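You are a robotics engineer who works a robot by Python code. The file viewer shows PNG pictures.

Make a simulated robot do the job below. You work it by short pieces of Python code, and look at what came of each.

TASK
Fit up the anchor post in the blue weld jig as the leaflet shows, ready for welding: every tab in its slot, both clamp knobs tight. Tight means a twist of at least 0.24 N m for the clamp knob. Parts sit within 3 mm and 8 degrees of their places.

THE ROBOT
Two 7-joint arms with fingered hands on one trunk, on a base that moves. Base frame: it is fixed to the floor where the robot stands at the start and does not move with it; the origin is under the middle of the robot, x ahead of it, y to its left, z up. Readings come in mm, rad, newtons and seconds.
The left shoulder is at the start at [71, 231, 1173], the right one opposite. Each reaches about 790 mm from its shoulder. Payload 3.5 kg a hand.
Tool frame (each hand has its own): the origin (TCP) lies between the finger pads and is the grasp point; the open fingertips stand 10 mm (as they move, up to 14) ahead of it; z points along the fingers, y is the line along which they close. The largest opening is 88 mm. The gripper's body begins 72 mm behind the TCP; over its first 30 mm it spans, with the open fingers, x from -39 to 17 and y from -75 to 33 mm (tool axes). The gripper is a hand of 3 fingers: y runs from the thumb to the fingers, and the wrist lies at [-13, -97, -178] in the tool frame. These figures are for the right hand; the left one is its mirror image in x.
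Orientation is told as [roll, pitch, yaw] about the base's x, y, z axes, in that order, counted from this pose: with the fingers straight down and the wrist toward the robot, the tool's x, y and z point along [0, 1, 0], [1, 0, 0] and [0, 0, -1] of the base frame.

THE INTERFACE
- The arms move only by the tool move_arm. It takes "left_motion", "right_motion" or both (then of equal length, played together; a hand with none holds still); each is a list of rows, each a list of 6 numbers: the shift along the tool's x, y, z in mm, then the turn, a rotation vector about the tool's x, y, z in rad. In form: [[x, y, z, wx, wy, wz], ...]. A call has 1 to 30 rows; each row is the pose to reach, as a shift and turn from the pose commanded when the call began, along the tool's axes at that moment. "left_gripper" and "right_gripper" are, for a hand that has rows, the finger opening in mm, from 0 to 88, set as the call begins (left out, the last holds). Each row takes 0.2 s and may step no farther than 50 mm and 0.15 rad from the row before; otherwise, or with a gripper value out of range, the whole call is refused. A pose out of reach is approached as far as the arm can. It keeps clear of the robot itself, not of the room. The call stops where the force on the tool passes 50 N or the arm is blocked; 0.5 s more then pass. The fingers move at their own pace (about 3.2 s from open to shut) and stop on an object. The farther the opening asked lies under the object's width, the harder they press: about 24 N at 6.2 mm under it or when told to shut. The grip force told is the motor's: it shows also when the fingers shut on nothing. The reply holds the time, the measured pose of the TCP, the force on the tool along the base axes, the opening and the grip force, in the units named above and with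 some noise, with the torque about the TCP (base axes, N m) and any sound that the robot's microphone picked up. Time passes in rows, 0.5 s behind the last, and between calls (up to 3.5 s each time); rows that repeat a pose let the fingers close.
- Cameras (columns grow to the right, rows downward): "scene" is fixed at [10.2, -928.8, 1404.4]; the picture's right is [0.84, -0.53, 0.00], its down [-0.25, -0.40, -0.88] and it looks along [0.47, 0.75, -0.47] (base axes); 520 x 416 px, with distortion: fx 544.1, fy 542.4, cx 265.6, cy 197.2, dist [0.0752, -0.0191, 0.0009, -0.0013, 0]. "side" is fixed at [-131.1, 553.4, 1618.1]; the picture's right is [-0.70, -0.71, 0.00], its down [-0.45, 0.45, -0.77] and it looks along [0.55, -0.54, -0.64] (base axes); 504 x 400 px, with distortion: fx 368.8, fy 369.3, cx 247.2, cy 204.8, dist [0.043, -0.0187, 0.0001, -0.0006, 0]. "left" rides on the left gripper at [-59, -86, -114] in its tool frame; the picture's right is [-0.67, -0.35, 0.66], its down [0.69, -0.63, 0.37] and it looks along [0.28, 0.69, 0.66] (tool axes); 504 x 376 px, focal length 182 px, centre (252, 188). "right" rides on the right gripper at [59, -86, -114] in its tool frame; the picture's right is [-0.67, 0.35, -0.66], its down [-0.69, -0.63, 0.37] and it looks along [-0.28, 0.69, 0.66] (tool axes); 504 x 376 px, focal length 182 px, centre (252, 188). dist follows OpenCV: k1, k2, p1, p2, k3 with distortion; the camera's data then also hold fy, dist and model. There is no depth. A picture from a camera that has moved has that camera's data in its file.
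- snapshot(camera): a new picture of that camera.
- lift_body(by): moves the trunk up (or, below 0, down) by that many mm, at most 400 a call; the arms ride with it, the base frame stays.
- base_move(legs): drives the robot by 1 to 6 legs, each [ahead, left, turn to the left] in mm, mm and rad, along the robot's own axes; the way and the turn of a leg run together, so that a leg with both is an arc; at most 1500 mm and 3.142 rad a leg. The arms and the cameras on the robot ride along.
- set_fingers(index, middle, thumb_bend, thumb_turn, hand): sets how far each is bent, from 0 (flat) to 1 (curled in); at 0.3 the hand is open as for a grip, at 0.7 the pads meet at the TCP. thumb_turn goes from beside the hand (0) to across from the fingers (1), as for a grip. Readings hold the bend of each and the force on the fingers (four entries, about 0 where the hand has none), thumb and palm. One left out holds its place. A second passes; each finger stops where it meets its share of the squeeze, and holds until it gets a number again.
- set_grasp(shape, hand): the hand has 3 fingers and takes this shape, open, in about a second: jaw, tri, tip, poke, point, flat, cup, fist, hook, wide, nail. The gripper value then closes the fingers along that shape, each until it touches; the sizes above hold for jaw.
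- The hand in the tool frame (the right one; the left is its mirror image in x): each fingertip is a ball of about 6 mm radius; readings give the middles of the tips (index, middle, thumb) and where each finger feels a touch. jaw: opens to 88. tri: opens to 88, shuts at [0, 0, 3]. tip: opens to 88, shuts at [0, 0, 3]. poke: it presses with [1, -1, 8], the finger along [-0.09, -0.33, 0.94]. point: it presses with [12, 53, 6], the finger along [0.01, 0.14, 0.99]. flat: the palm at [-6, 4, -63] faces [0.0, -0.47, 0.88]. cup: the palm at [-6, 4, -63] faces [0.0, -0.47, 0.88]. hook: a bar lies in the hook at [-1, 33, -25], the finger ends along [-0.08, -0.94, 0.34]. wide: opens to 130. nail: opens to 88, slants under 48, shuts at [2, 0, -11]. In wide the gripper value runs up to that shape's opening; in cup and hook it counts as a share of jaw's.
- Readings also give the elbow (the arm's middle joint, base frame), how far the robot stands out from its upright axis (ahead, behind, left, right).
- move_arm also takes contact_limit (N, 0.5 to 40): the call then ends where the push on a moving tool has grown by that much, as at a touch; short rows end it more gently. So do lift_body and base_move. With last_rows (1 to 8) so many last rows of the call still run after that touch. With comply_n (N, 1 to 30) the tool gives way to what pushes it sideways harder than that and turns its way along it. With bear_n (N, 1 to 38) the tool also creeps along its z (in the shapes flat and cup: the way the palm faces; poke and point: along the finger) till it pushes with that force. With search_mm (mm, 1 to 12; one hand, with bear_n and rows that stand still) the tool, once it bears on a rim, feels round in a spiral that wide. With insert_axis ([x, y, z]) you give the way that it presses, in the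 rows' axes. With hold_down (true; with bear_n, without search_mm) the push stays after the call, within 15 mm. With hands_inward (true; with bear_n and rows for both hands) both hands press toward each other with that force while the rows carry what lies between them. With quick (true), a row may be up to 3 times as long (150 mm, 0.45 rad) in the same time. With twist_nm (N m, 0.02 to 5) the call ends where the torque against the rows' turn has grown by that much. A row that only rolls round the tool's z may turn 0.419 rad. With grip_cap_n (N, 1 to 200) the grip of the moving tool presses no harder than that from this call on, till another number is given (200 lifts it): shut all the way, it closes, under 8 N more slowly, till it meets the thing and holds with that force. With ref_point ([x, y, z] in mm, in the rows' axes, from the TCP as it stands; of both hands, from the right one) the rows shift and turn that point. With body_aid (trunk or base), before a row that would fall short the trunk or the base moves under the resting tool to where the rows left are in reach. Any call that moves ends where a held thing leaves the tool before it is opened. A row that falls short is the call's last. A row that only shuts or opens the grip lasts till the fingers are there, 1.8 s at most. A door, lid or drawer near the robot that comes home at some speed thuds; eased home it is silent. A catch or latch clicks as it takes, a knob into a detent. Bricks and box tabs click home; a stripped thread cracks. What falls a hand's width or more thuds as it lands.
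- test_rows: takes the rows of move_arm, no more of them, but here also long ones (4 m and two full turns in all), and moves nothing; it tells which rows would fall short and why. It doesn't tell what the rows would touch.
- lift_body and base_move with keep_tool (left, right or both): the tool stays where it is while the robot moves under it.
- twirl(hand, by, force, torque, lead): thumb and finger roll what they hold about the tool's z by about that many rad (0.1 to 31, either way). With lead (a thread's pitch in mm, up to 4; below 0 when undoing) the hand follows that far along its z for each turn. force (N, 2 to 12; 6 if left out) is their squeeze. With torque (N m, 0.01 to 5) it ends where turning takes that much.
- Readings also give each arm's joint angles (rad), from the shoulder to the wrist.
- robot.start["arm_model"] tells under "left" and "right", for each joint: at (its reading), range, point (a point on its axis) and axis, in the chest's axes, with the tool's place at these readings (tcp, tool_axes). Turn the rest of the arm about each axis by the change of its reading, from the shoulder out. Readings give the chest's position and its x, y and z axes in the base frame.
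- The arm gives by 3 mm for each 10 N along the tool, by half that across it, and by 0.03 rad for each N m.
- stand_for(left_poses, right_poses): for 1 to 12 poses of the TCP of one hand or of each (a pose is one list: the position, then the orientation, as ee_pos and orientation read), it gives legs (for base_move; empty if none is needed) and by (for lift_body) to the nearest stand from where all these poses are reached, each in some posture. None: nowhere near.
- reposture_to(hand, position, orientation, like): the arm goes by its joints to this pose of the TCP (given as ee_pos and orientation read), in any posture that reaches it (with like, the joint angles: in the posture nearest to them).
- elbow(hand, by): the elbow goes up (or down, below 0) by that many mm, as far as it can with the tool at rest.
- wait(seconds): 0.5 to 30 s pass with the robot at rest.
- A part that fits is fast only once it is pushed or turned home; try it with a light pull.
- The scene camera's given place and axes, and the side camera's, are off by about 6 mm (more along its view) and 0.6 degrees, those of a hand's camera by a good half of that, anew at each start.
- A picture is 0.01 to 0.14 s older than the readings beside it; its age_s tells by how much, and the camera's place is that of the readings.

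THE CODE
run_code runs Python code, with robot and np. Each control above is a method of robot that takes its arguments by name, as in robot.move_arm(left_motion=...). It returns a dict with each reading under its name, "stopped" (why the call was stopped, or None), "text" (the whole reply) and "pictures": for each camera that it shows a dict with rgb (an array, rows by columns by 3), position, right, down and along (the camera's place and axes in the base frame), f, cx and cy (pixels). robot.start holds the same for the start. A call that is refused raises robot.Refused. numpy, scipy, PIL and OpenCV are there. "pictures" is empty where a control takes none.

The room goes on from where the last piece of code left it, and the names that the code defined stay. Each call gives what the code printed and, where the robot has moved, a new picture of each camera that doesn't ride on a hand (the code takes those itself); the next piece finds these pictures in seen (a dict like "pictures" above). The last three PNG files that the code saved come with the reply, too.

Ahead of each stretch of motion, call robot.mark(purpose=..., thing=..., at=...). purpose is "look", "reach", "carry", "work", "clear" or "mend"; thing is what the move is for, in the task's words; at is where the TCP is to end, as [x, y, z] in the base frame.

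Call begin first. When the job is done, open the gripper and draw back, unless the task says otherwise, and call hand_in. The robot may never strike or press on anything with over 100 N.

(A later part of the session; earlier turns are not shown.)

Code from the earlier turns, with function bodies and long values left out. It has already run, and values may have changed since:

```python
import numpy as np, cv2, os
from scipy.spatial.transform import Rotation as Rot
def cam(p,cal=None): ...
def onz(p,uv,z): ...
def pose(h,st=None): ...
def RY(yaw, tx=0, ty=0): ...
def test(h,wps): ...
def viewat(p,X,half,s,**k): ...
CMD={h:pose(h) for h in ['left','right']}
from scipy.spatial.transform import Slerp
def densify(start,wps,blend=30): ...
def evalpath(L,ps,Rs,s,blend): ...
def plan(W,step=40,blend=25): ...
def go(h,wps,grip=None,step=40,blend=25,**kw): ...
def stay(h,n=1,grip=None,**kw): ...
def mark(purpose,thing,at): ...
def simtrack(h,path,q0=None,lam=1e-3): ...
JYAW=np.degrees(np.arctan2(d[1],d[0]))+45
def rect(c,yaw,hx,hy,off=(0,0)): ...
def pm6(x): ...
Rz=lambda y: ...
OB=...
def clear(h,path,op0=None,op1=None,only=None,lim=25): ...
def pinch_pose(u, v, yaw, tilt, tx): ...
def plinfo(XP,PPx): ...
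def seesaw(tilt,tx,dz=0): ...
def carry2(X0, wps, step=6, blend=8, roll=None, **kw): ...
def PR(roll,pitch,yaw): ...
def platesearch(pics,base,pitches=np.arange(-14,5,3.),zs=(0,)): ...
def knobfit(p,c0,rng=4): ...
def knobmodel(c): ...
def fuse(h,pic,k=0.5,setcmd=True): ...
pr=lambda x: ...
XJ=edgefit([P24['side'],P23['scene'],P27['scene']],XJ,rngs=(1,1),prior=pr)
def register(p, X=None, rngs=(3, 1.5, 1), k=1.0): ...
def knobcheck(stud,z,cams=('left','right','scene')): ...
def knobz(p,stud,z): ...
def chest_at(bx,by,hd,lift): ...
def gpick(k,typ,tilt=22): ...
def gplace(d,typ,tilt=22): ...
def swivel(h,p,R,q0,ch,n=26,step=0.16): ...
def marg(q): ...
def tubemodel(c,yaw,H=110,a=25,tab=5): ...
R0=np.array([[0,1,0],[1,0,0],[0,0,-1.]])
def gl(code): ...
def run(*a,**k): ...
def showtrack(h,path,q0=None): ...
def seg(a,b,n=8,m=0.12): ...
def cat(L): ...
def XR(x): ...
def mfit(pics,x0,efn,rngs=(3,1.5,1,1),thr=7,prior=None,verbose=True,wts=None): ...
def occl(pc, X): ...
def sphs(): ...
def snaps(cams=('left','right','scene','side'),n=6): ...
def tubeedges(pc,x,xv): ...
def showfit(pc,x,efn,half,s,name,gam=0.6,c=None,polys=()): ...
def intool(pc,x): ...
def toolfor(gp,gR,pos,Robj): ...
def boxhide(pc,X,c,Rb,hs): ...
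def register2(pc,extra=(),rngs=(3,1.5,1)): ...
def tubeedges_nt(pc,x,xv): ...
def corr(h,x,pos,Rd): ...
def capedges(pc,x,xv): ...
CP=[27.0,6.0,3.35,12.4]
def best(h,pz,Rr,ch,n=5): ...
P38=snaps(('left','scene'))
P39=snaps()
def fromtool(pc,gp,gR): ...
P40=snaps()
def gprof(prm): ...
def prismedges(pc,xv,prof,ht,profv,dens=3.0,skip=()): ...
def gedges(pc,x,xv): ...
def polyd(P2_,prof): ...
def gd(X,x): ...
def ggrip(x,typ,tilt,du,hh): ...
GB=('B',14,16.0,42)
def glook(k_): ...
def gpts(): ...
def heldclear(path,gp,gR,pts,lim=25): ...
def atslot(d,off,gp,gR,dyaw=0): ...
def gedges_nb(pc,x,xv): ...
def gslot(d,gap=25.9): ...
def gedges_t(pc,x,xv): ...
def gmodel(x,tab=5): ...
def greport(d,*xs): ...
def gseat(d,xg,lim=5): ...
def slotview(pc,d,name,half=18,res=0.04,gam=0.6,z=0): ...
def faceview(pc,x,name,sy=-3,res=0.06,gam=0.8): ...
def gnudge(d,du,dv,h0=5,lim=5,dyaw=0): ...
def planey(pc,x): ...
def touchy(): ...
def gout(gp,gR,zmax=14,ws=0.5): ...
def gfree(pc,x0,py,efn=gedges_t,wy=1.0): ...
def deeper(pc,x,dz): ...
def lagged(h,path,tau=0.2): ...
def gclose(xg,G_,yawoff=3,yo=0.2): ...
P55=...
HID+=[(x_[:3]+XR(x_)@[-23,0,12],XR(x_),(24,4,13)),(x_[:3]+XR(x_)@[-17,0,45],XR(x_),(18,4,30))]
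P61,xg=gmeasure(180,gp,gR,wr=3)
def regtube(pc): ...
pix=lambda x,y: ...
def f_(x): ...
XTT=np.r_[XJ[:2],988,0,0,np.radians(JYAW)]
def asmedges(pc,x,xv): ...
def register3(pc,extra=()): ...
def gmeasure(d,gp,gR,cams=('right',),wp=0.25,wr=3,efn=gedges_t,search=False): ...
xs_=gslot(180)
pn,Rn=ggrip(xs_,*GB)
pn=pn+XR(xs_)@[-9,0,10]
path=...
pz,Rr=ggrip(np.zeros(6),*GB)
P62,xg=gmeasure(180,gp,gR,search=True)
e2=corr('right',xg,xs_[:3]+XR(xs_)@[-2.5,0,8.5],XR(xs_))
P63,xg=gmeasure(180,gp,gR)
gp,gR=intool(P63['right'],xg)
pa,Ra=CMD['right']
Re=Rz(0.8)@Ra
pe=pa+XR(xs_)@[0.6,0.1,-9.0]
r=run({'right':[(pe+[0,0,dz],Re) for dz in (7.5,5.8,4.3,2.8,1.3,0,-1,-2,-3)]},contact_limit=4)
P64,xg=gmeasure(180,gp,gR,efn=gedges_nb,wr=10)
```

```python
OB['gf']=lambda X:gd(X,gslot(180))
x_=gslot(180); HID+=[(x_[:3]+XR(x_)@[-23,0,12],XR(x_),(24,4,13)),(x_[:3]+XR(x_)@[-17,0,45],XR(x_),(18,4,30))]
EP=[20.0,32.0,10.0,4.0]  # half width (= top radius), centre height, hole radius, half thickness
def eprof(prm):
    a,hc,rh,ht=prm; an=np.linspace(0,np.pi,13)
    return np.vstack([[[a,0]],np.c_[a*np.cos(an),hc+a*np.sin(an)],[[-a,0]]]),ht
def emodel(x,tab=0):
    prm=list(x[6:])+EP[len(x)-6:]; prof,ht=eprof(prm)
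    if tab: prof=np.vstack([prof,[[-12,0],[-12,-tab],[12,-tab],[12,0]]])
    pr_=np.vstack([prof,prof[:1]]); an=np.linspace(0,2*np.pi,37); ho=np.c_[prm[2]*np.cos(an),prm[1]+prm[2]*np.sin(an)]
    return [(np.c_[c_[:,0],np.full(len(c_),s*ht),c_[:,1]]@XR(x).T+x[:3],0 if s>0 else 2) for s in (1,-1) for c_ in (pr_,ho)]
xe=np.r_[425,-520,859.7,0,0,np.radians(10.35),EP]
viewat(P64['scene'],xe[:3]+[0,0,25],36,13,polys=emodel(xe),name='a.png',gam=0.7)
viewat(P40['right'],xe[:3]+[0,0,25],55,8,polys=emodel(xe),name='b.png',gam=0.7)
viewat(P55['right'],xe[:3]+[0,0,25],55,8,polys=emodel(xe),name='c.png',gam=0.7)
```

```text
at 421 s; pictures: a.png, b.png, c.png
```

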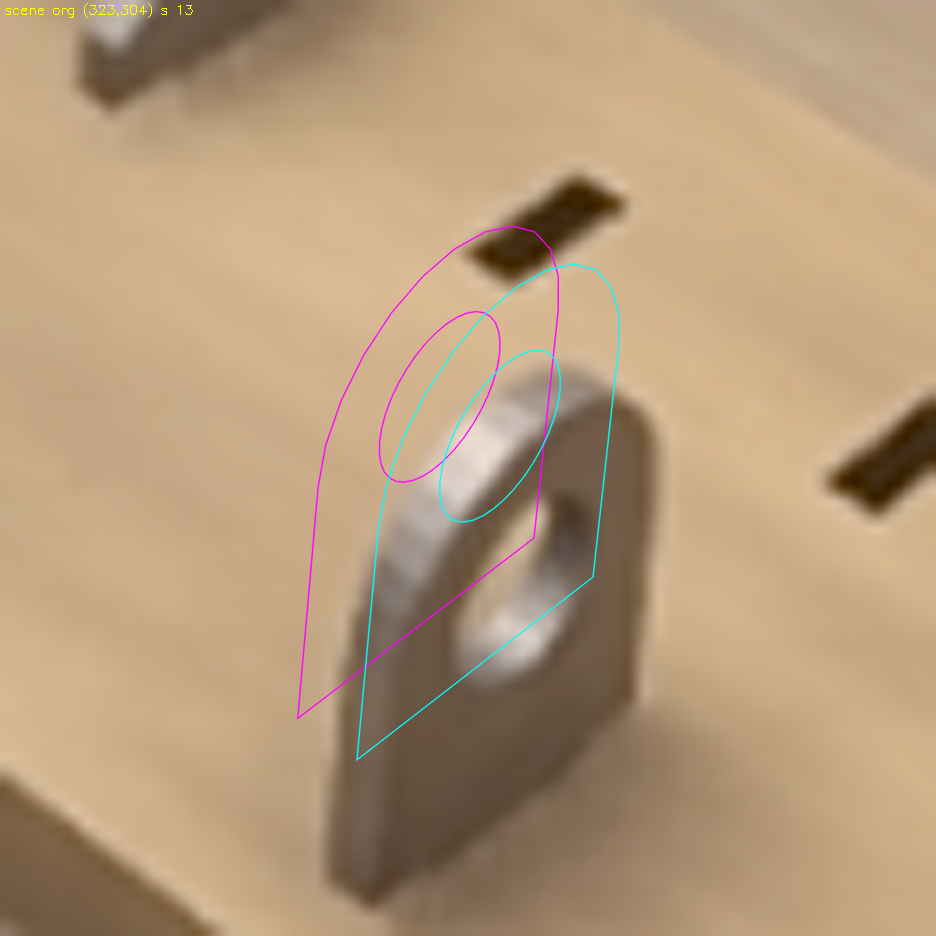

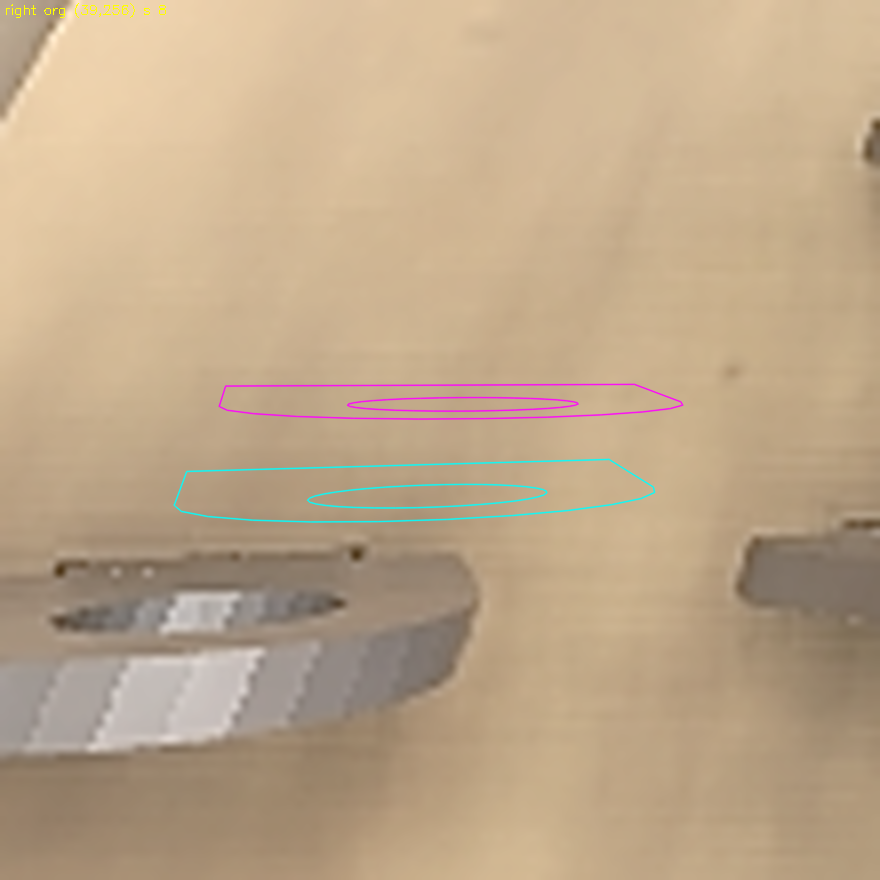

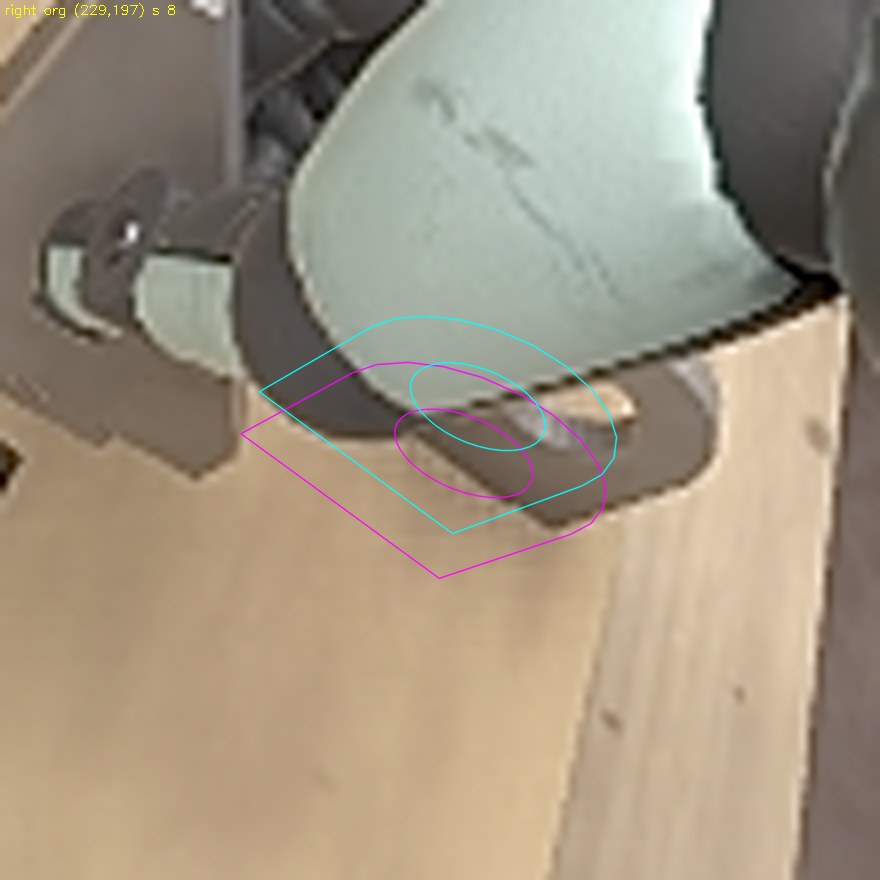

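```python
c1=onz(P64['scene'],np.array([323+372/13,304+910/13]),859.7); c2=onz(P64['scene'],np.array([323+640/13,304+703/13]),859.7); print(c1,c2,np.linalg.norm(c2-c1))
EP=[22.0,30.0,10.0,3.0]
xe=np.r_[(c1+c2)/2+Rz(10.35)@[0,3,0],0,0,np.radians(10.35),EP]
def eedges(pc,x,xv):
    prm=list(x[6:])+EP[len(x)-6:]; prof,ht=eprof(prm); profv,_=eprof(list(xv[6:])+EP[len(x)-6:])
    Q_,T_=prismedges(pc,xv,prof,ht,profv)
    t=XR(xv).T@(cam(pc)[1]-xv[:3]); sy=np.sign(t[1])
    an=np.linspace(0,2*np.pi,20,endpoint=False)
    return cat([(Q_,T_),(np.c_[prm[2]*np.cos(an),np.full(20,sy*ht),prm[1]+prm[2]*np.sin(an)],np.c_[-np.sin(an),0*an,np.cos(an)])])
xe=mfit([P64['scene'],P40['right']],xe,eedges,rngs=(3,2,1.5,1,1),prior=lambda x:np.r_[x[3:5]*300,(x[2]-859.7)*2])
showfit(P64['scene'],xe,eedges,30,15,'a.png',0.7); showfit(P40['right'],xe,eedges,50,9,'b.png',0.7)
```

```text
[ 393.76 -544.31  859.7 ] [ 436.93 -537.02  859.7 ] 43.78211419259538
[('scene', 106), ('right', 87)] [ 413.93 -538.03  859.6 ] [ 0.04  0.   10.23] [21.89 30.32 10.62  3.04] med 0.10 sd [0.07 0.07 0.27] [0.09 0.09 0.17] [0.08 0.34 0.18 0.04]
at 421 s; pictures: a.png, b.png
```

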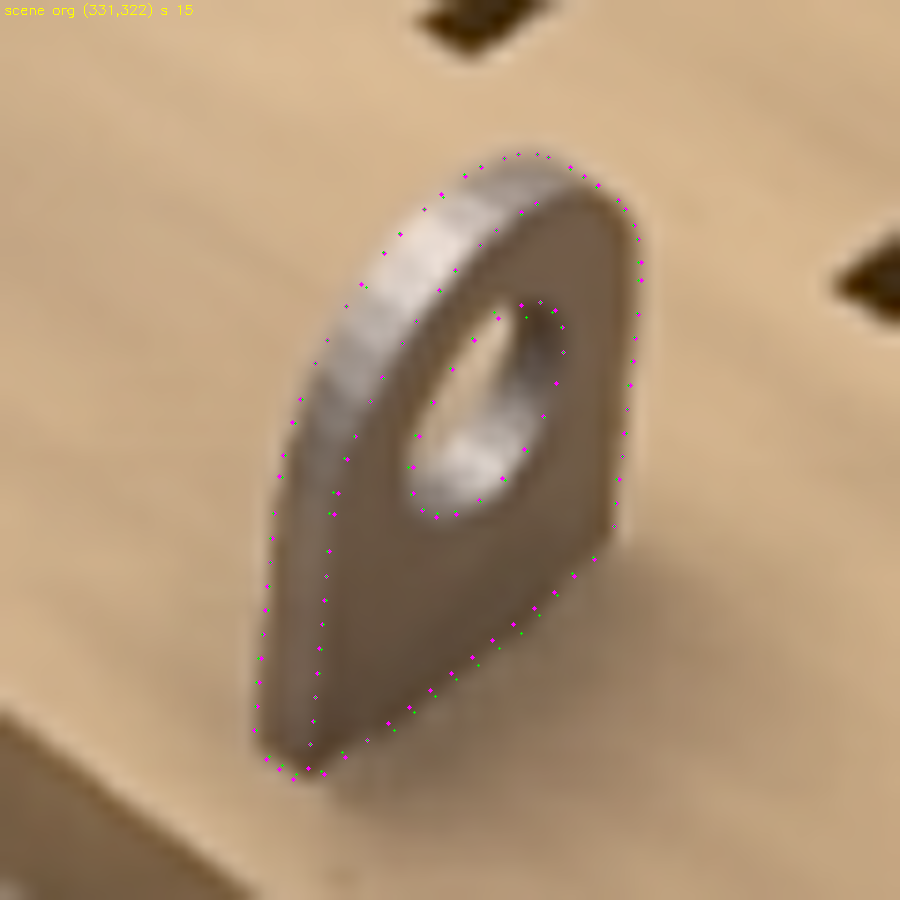

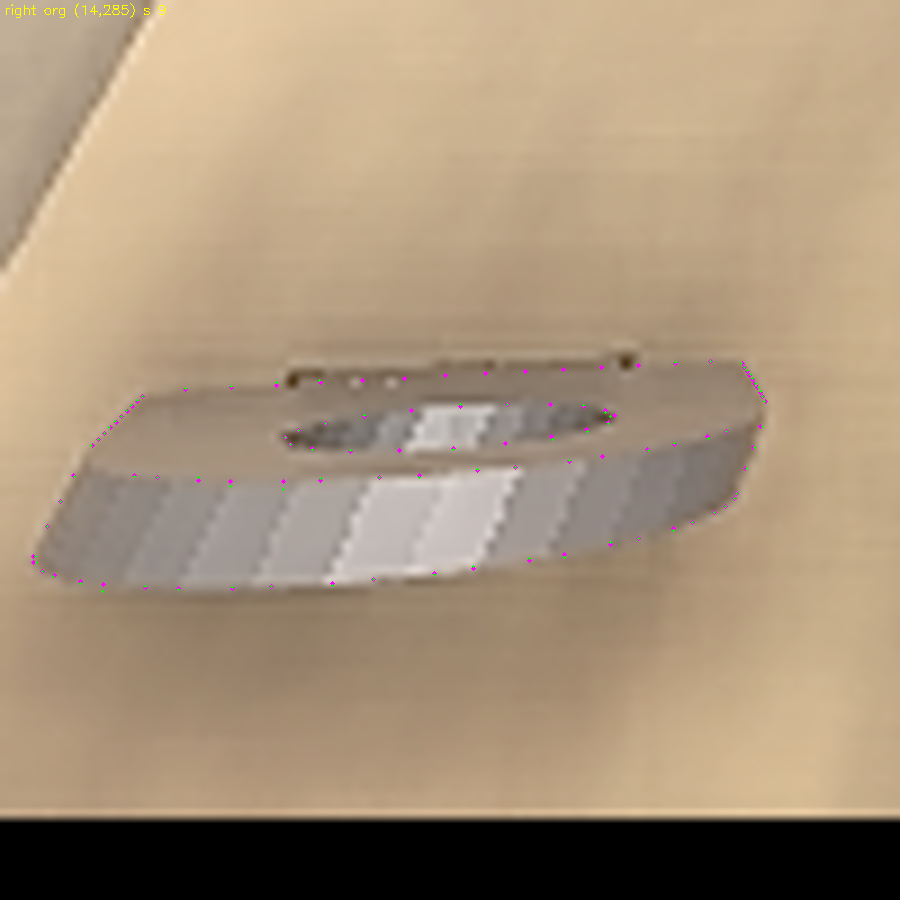

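```python
EP=[22.0,30.0,10.9,3.0]
XE=np.r_[413.9,-538.0,859.7,0,0,np.radians(10.3)]
def ed(X,x):
    Y=(X-x[:3])@XR(x); q=np.c_[polyd(Y[:,[0,2]],eprof(EP)[0]),np.abs(Y[:,1])-3]
    return np.linalg.norm(np.maximum(q,0),axis=1)+np.minimum(q.max(1),0)
OB['eye']=lambda X:ed(X,XE)
def egrip(x,tilt=0):
    Rr=XR(x)@RY(90,0,-tilt); return x[:3]+XR(x)@[0,0,30]+Rr@[1.0,0.5,-15.8-3],Rr
XEP=np.r_[XJ[:2],994,0,0,np.radians(JYAW-90)]
pa,Ra=CMD['right']; pg,Rg=egrip(XE)
out_=-XR(gslot(180))[:,0]; sl=Slerp([0,1],Rot.from_matrix([Ra,Rg]))
wps=[(pa-28*Ra[:,2]+8*out_,Ra),(pa-50*Ra[:,2]+24*out_+[0,-4,0],Ra),(np.array([488,-170,975.]),sl(0.15).as_matrix()),(pg+[4,20,58],Rg),(pg+[0,0,38],Rg),(pg+[0,0,4],Rg)]
pp=plan({'right':wps},38,15)
m_=clear('right',lagged('right',pp['right']),24,24,lim=30); clear('right',pp['right'],24,24,lim=30)
e2=egrip(XEP)
W2=[(pg,Rg),(pg+[0,0,40],Rg),(e2[0]+[5,-60,35],Rz(8)@e2[1]),(e2[0]+[0,0,25],e2[1]),e2]
print(test('right',wps+W2)['text'])
qe=simtrack('right',pp['right'])[-1][0]
D_=densify(wps[-1],W2); path_=evalpath(*D_,np.linspace(0,D_[0][-1],14),20)
showtrack('right',path_,qe)
print(test('left',[(np.r_[XJ[0]+30,XJ[1]+60,1030],RY(11)),(np.r_[XJ[:2],1020],RY(10.3)),(np.r_[XJ[:2],994],RY(10.3))])['text'])
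```

```text
right {'st2': (24.1, 0, [-10.0, 19.0, -0.0]), 'tube': (2.8, 0, [5.0, 16.0, 3.0]), 'eye': (4.4, 73, [0.0, -16.0, 2.0]), 'gl': (24.8, 0, [9.0, 32.0, -31.0]), 'gf': (4.4, 3, [0.0, -16.0, 2.0])}
right {'tube': (7.9, 0, [5.0, 16.0, 3.0]), 'eye': (5.0, 17, [0.0, -16.0, 2.0]), 'gf': (4.4, 0, [0.0, -16.0, 2.0])}
every row is in reach
right fingertips at the last pose, as now bent (base frame): [[411.0, -88.0, 1039.0], [412.0, -101.0, 1039.0], [398.0, -94.0, 1039.0]]
[ 413. -538.  912.] [ 0.5   0.92 -0.31  0.96  2.29 -2.05 -1.25] [ 170. -558. 1146.]
[ 413. -533.  944.] [ 0.48  0.98 -0.31  1.08  2.36 -2.06 -1.14] [ 162. -571. 1158.]
[ 413. -500.  961.] [ 0.41  1.01 -0.28  1.3   2.32 -1.91 -0.97] [ 143. -579. 1156.]
[ 412. -462.  974.] [ 0.35  1.02 -0.26  1.5   2.22 -1.74 -0.79] [ 129. -583. 1152.]
[ 412. -423.  987.] [ 0.31  1.02 -0.26  1.67  2.09 -1.59 -0.58] [ 121. -584. 1149.]
[ 412. -385. 1000.] [ 0.31  1.02 -0.28  1.83  1.93 -1.47 -0.33] [ 121. -583. 1147.]
[ 412. -346. 1013.] [ 0.34  1.   -0.33  1.96  1.75 -1.41 -0.04] [ 128. -579. 1145.]
[ 412. -308. 1026.] [ 0.4   0.97 -0.4   2.07  1.57 -1.41  0.29] [ 144. -569. 1142.]
[ 411. -269. 1039.] [ 0.49  0.91 -0.49  2.16  1.42 -1.5   0.64] [ 168. -553. 1137.]
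[ 411. -230. 1052.] [ 0.59  0.82 -0.59  2.21  1.31 -1.66  0.98] [ 199. -528. 1133.]
[ 411. -192. 1065.] [ 0.71  0.71 -0.69  2.22  1.27 -1.86  1.32] [ 232. -494. 1133.]
[ 410. -153. 1075.] [ 0.82  0.59 -0.79  2.18  1.28 -2.08  1.65] [ 262. -452. 1138.]
[ 407. -111. 1071.] [ 0.89  0.45 -0.88  2.11  1.27 -2.23  1.89] [ 279. -407. 1136.]
[ 406.  -93. 1043.] [ 0.87  0.38 -0.95  2.04  1.16 -2.19  1.92] [ 274. -391. 1122.]
every row is in reach
left fingertips at the last pose, as now bent (base frame): [[435.0, -94.0, 992.0], [433.0, -81.0, 992.0], [374.0, -100.0, 993.0]]
at 421 s; pictures: scene, side
```

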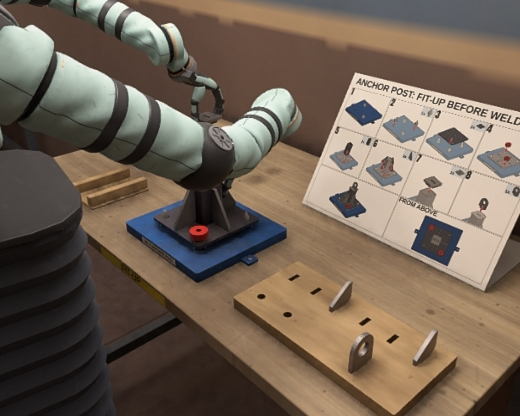

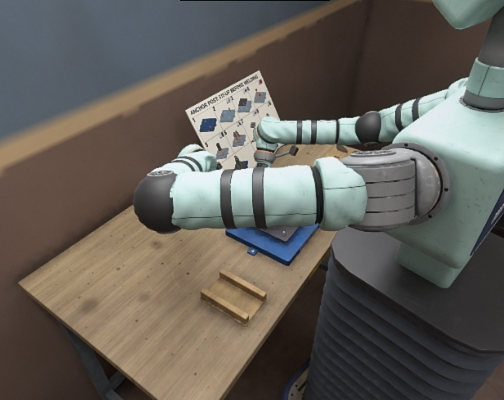

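```python
mark('clear','fourth tall gusset',wps[1][0])
r=stay('right',1,grip=22)
mark('reach','eye lug',pg)
r=run(pp)
P65=snaps(); fuse('right',P65['right'])
xe=mfit([P65['right']],XE,eedges,rngs=(4,2,1.5,1),prior=lambda x:np.r_[(x[:3]-XE[:3])*0.4,(x[3:6]-XE[3:6])*60]); print((xe[:3]-XE[:3])@XR(XE))
showfit(P65['right'],xe,eedges,50,9,'a.png',0.7)
pol=sum([gmodel(gslot(d_),0) for d_ in (0,90,180)],[])
viewat(P65['scene'],XJ[:3]+[0,0,45],55,9,polys=pol,name='b.png',gam=0.7)
viewat(P65['right'],XJ[:3]+[0,0,45],45,11,name='c.png',gam=0.7)
```

```text
t 422.5 stopped: None {'left_mean force': [-0.26, -0.13, -1.55], 'left_touch': [[-4.9, 26.4, 3.4], [8.5, 25.8, 2.5], [0.1, -27.3, 2.6]], 'right_mean force': [-0.21, 0.01, 0.55], "right joints allow a turn about the tool's z of": [2.618, -0.349]}
  right pos [445.3, -85.6, 921.2] ori [ 11.92  -0.92 104.79] F [0.2, -0.6, 0.5] T [0.02, 0.0, 0.0] open 20.1 grip 0.1
     q [0.925, 0.202, -0.757, 0.96, 1.967, -1.717, -0.611] elbow [285.0, -338.8, 1126.9] tips [[4.8, 16.5, 4.2], [-8.5, 17.2, 2.9], [-0.4, -18.3, 2.5]] ff [0.1, 0.1, 0.0, 0.1, 0.1, 0.0]
   err right [0.5 0.6 0.1] [0. 0. 0.]
t 427.3 stopped: None {'left_touch': [[-5.0, 26.1, 2.9], [9.0, 25.5, 3.2], [0.0, -28.0, 1.7]], "right joints allow a turn about the tool's z of": [4.712, -2.618]}
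  right pos [413.9, -535.4, 911.0] ori [  0.06  -0.06 100.44] F [0.5, 0.3, -0.4] T [0.04, 0.0, 0.01] open 20.2 grip 0.0
     q [0.49, 0.937, -0.333, 0.988, 2.309, -2.026, -1.25] elbow [167.8, -565.7, 1146.9] tips [[5.0, 17.4, 4.3], [-8.5, 17.2, 2.9], [-0.4, -18.3, 2.5]] ff [0.0, 0.0, 0.1, 0.0, 0.0, 0.1]
   err right [ 1.07  2.29 -1.5 ] [0.8  1.16 2.44]
[('right', 62)] [ 413.43 -537.83  860.22] [-0.09  0.03 10.25] [] med 0.10 sd [0.21 0.45 0.81] [0.3  0.36 0.35] []
[-0.43  0.25  0.52]
at 427 s; pictures: scene, side, a.png, b.png, c.png
```

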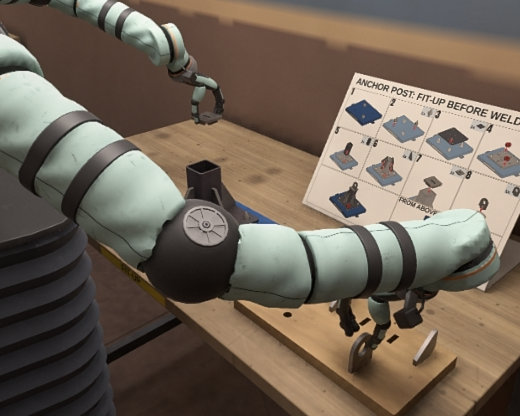

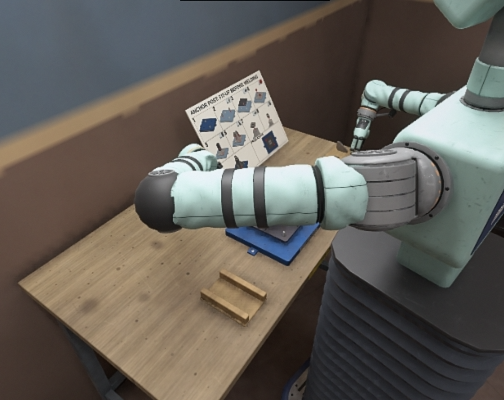

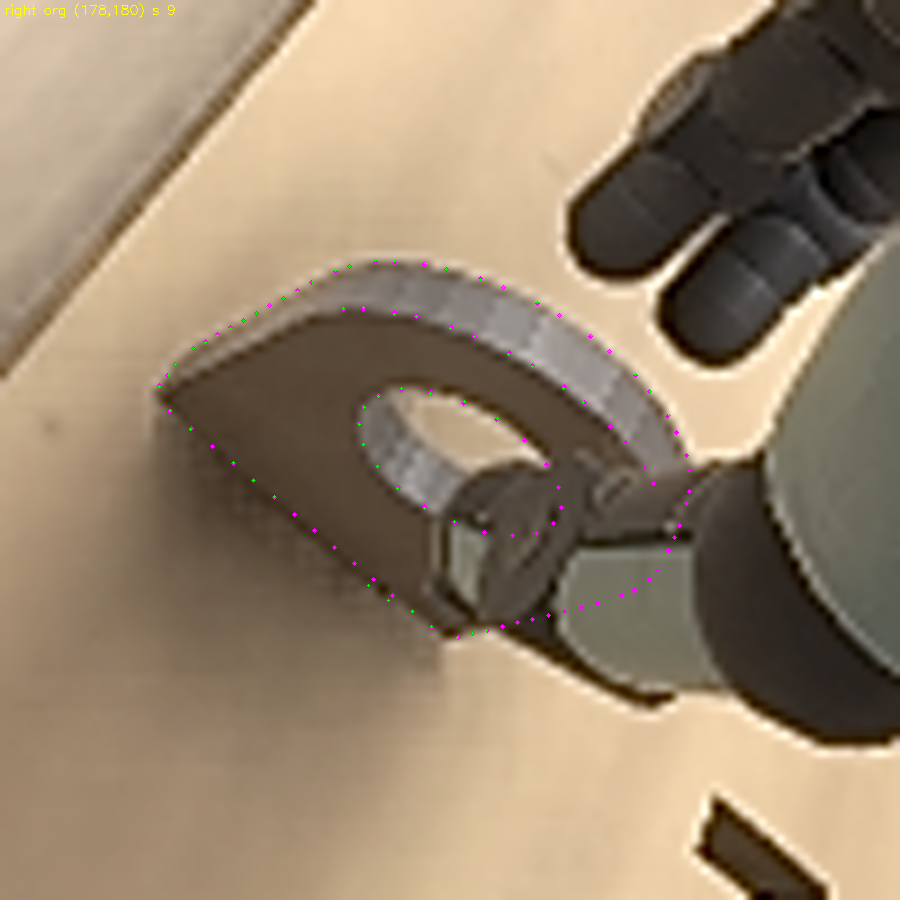

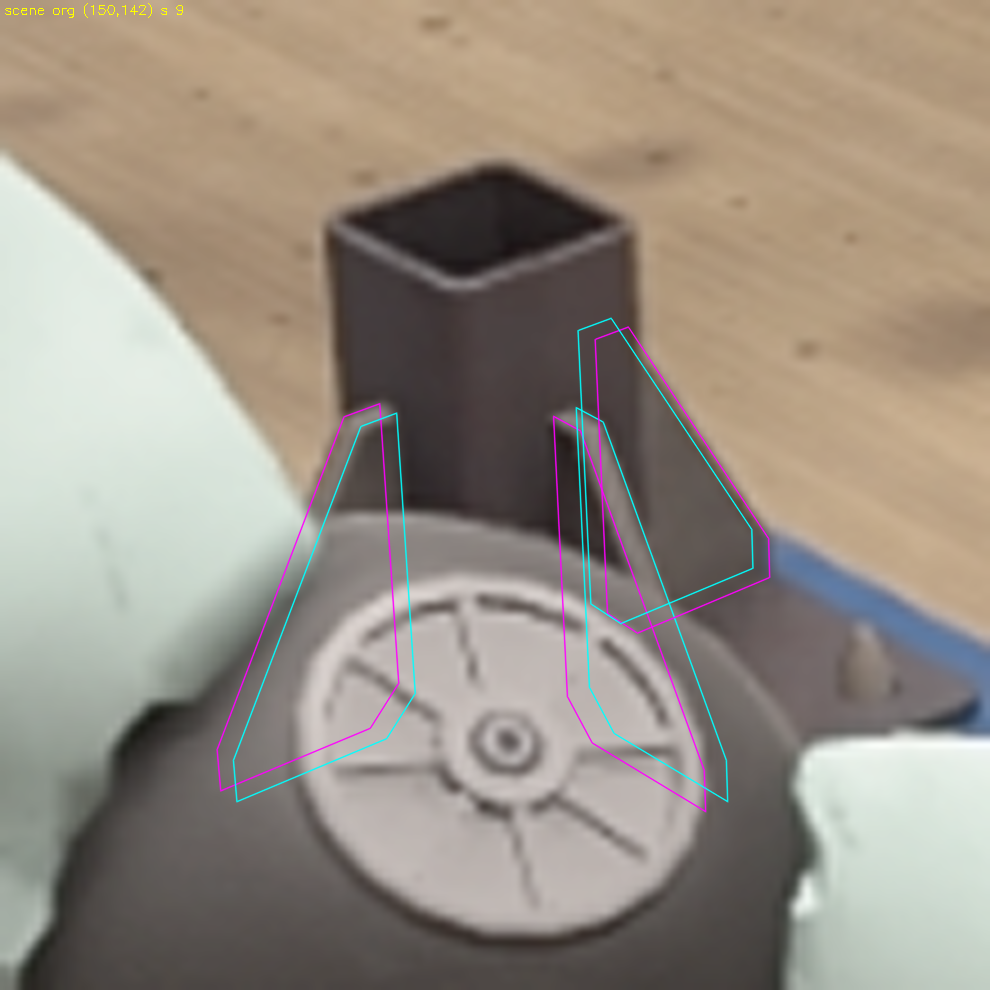

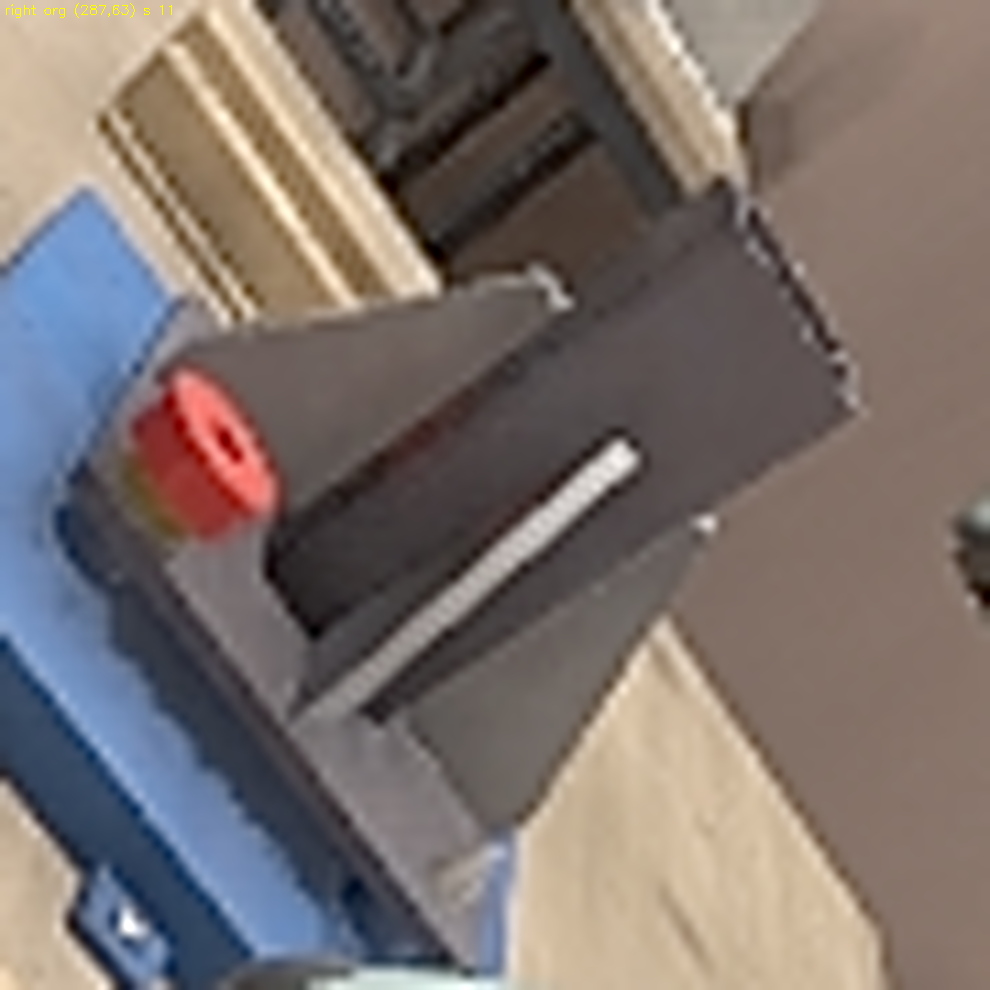

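```python
fuse('left',P65['left'],k=0.7)
cgp0=np.array([2.5,-1.0,-0.3]); cgR0=R0.copy()
def capedges2(pc,x,xv):
    a,th,sw,sl=CP; t=XR(xv).T@(cam(pc)[1]-xv[:3]); L=[]
    for k in range(4):
        R2=Rz(90*k); L.append(seg(R2@[a,-21,0],R2@[a,21,0],12,0.03))
        if t@R2[:,0]>70: L.append(seg(R2@[a,-21,-th],R2@[a,21,-th],10,0.03))
    for sg in (1,-1): L+=[seg([sg*sw,-10,0],[sg*sw,10,0],8,0.05)]
    L.append(seg([-2.5,-np.sign(t[1])*sl,0],[2.5,-np.sign(t[1])*sl,0],3,0.2)); L.append(seg([-2.5,np.sign(t[1])*sl,0],[2.5,np.sign(t[1])*sl,0],3,0.2))
    return cat(L)
def capfit(pcs,gp0,gR0,wy=1.5,wt=25,wts=None,rngs=(1.5,1,0.8,0.8)):
    pc=pcs[0]
    def pri(x):
        g_,R_=intool(pc,x); return np.r_[(g_[1]+1.0)*wy,(g_[2]+0.2)*0.5,Rot.from_matrix(R_@cgR0.T).as_rotvec()*[wt,wt,3]]
    x_=mfit(pcs,fromtool(pc,gp0,gR0),capedges2,rngs=rngs,prior=pri,thr=5,wts=wts)
    g_,R_=intool(pc,x_); print('in tool',g_,np.degrees(Rot.from_matrix(R_@cgR0.T).as_rotvec())); return x_,g_,R_
xc,_,_=capfit([P38['left']],cgp0,cgR0)
xc,_,_=capfit([P39['left']],cgp0,cgR0)
xc,cgp,cgR=capfit([P65['left']],cgp0,cgR0)
showfit(P65['left'],xc,capedges2,50,9,'a.png')
viewat(P61['right'],xc[:3],22,20,name='b.png',gam=0.7)
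viewat(P65['scene'],xc[:3],22,20,name='c.png',gam=0.7)
```

```text
[('left', 45)] [715.73 142.88 854.14] [-0.19 -0.08 26.95] [] med 0.10 sd [0.23 0.3  0.41] [0.82 0.48 0.55] []
in tool [ 2.17 -1.04 -0.46] [-0.01 -0.22  0.43]
[('left', 49)] [543.42 162.1  984.6 ] [-0.43  0.1  14.4 ] [] med 0.12 sd [0.28 0.3  0.43] [0.9  0.51 0.6 ] []
in tool [ 2.19 -1.1  -0.3 ] [ 0.28 -0.57  0.51]
[('left', 46)] [543.17 162.3  983.32] [-0.69  0.19 14.92] [] med 0.10 sd [0.26 0.29 0.4 ] [1.09 0.51 0.62] []
in tool [ 2.41 -1.01 -0.33] [ 0.34 -0.87 -0.02]
at 427 s; pictures: a.png, b.png, c.png
```

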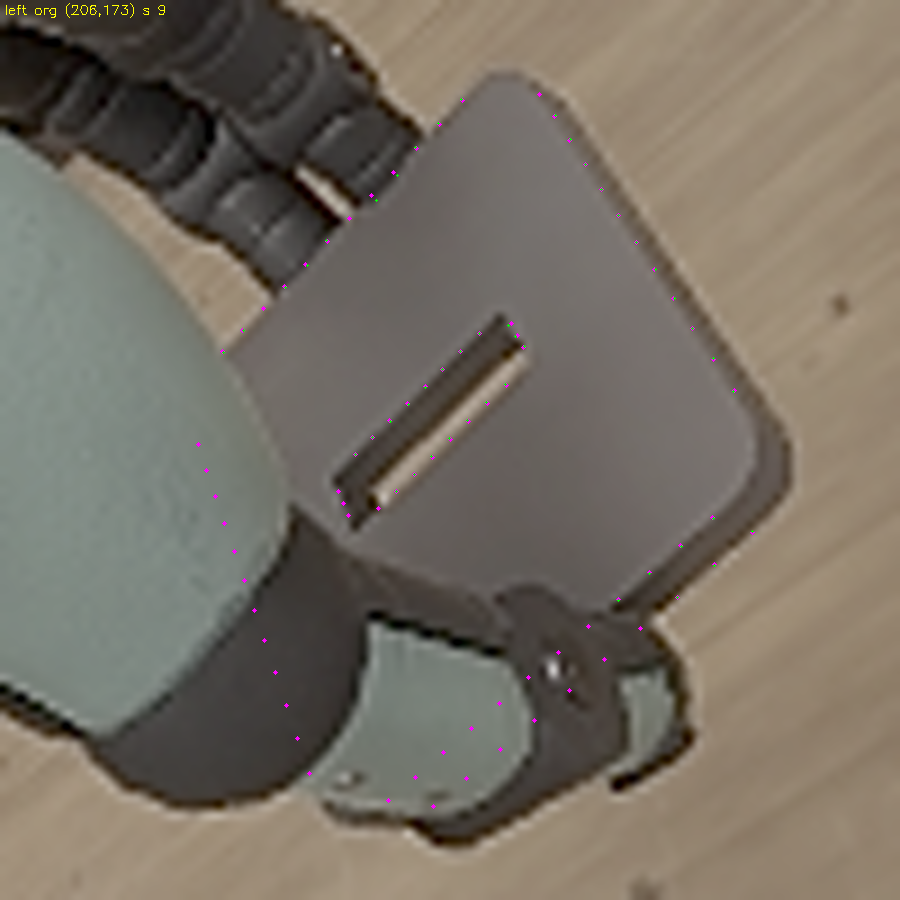

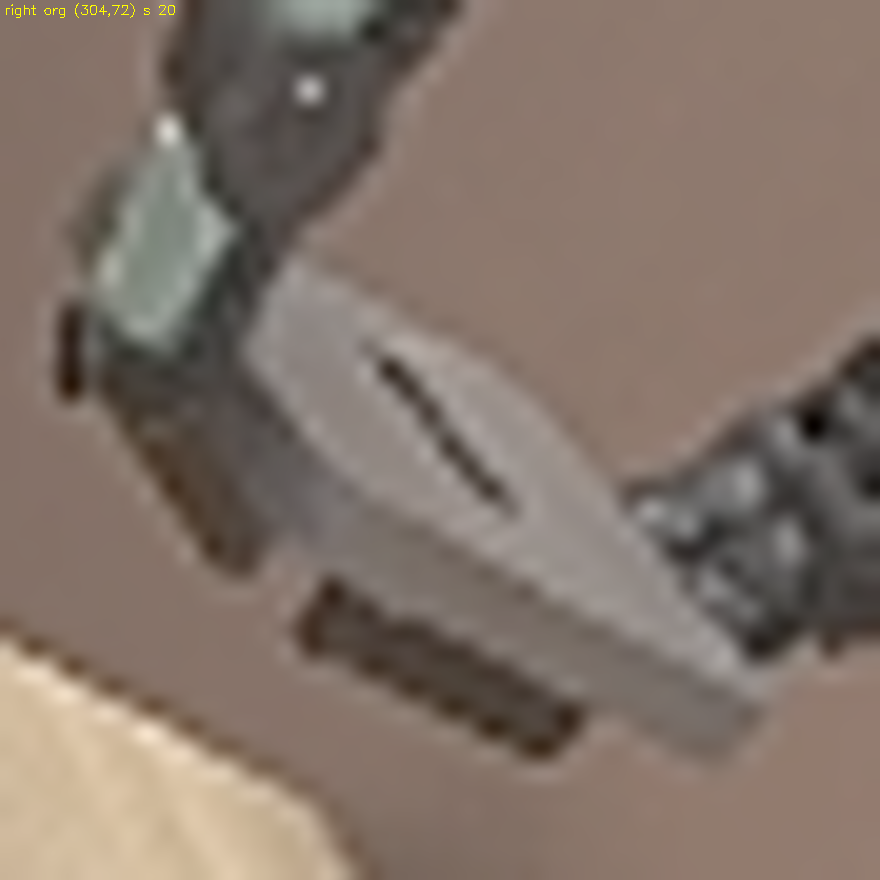

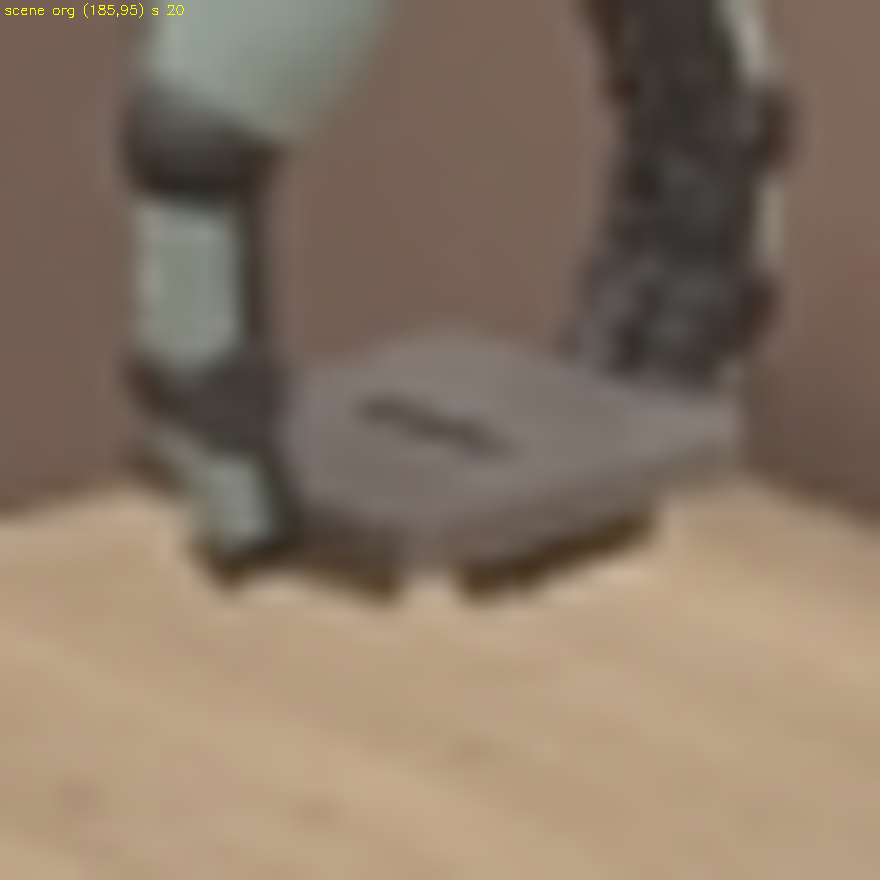

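```python
ph,Rh=toolfor(cgp,cgR,np.r_[XJ[:2],1009],Rz(JYAW+0.2))
wps=[(ph+[28,52,16],Rh),(ph+[2,4,13],Rh),(ph,Rh)]
pp=plan({'left':wps},32,12); clear('left',lagged('left',pp['left']))
mark('carry','cap plate',ph-[0,0,15])
r=run(pp); print(r.get('left_touch'))
def capmeasure(gp0,gR0):
    D=snaps(); pc=D['left']; fuse('left',pc,setcmd=False); x0=fromtool(pc,gp0,gR0)
    ex=[(x0[:3]-[0,0,3],XR(x0),(28,28,4)),(x0[:3]-[0,0,10],XR(x0),(22,22,5))]
    register3(pc,ex)
    x_,g_,R_=capfit([pc],gp0,gR0); print('cap - seat',(x_[:3]-XTT[:3]-[0,0,6])@XR(XTT),np.degrees(x_[3:]-XTT[3:]))
    pc['extra']=ex; xt_=mfit([pc],XTT,lambda p_,x,xv:(lambda Q,T:(Q[~boxhide(p_,Q@XR(xv).T+xv[:3],*ex[0])],T[~boxhide(p_,Q@XR(xv).T+xv[:3],*ex[0])]))(*tubeedges_nt(p_,x,xv)),rngs=(1.5,1),prior=lambda x:np.r_[(x[2]-988)*3,x[3:5]*300])
    showfit(pc,x_,capedges2,75,6.5,'a.png',c=XTT[:3]-[0,0,20],polys=tubemodel(XTT[:3],JYAW,tab=0))
    viewat(D['scene'],XTT[:3]+[0,0,5],28,16,polys=[rect(x_[:3],np.degrees(x_[5]),27,27,(0,0))]+tubemodel(XTT[:3],JYAW,tab=0)[:1],name='b.png',gam=0.7)
    viewat(D['right'],XTT[:3]+[0,0,5],22,20,name='c.png',gam=0.7)
    return D,x_
P66,xc=capmeasure(cgp,cgR)
```

```text
left {'tube': (12.3, 63, [-0.0, -28.0, 1.0])}
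t 430.4 stopped: None {'left_touch': [[-4.9, 26.2, 3.1], [8.7, 25.6, 3.3], [0.1, -28.0, 1.7]], "left joints allow a turn about the tool's z of": [1.396, -0.175]}
  left pos [406.2, -96.7, 1010.0] ori [ 0.74 -0.46 10.43] F [-0.1, 0.5, -1.5] T [-0.02, 0.02, 0.03] open 46.4 grip 14.3
     q [1.401, 0.468, -1.548, 1.946, 1.395, -1.99, 2.674] elbow [337.0, 173.1, 1262.2] tips [[-5.9, 28.7, 2.6], [9.0, 30.1, 3.2], [0.2, -31.7, 2.0]] ff [9.0, 4.5, 0.1, 0.0, 13.5, 0.1]
   err left [-0.68  0.01  1.36] [-1.79 -2.36 -1.62]
[[-4.9, 26.2, 3.1], [8.7, 25.6, 3.3], [0.1, -28.0, 1.7]]
register3 left [-0.24 -0.2   1.23] [ 0.03 -0.04 -0.05] TCP [ 406.28  -97.02 1010.37]
[('left', 48)] [ 404.79  -94.67 1010.75] [ 0.48 -0.31 10.67] [] med 0.10 sd [0.27 0.26 0.41] [0.87 0.5  0.52] []
in tool [ 2.58 -1.04 -0.35] [ 0.18 -0.36 -0.29]
cap - seat [-0.66 -0.02 16.75] [ 0.48 -0.31  0.33]
[('left', 34)] [405.45 -94.55 987.99] [-0.   -0.   10.61] [] med 0.10 sd [0.2  0.25 0.17] [0.09 0.09 0.66] []
at 430 s; pictures: scene, side, a.png, b.png, c.png
```

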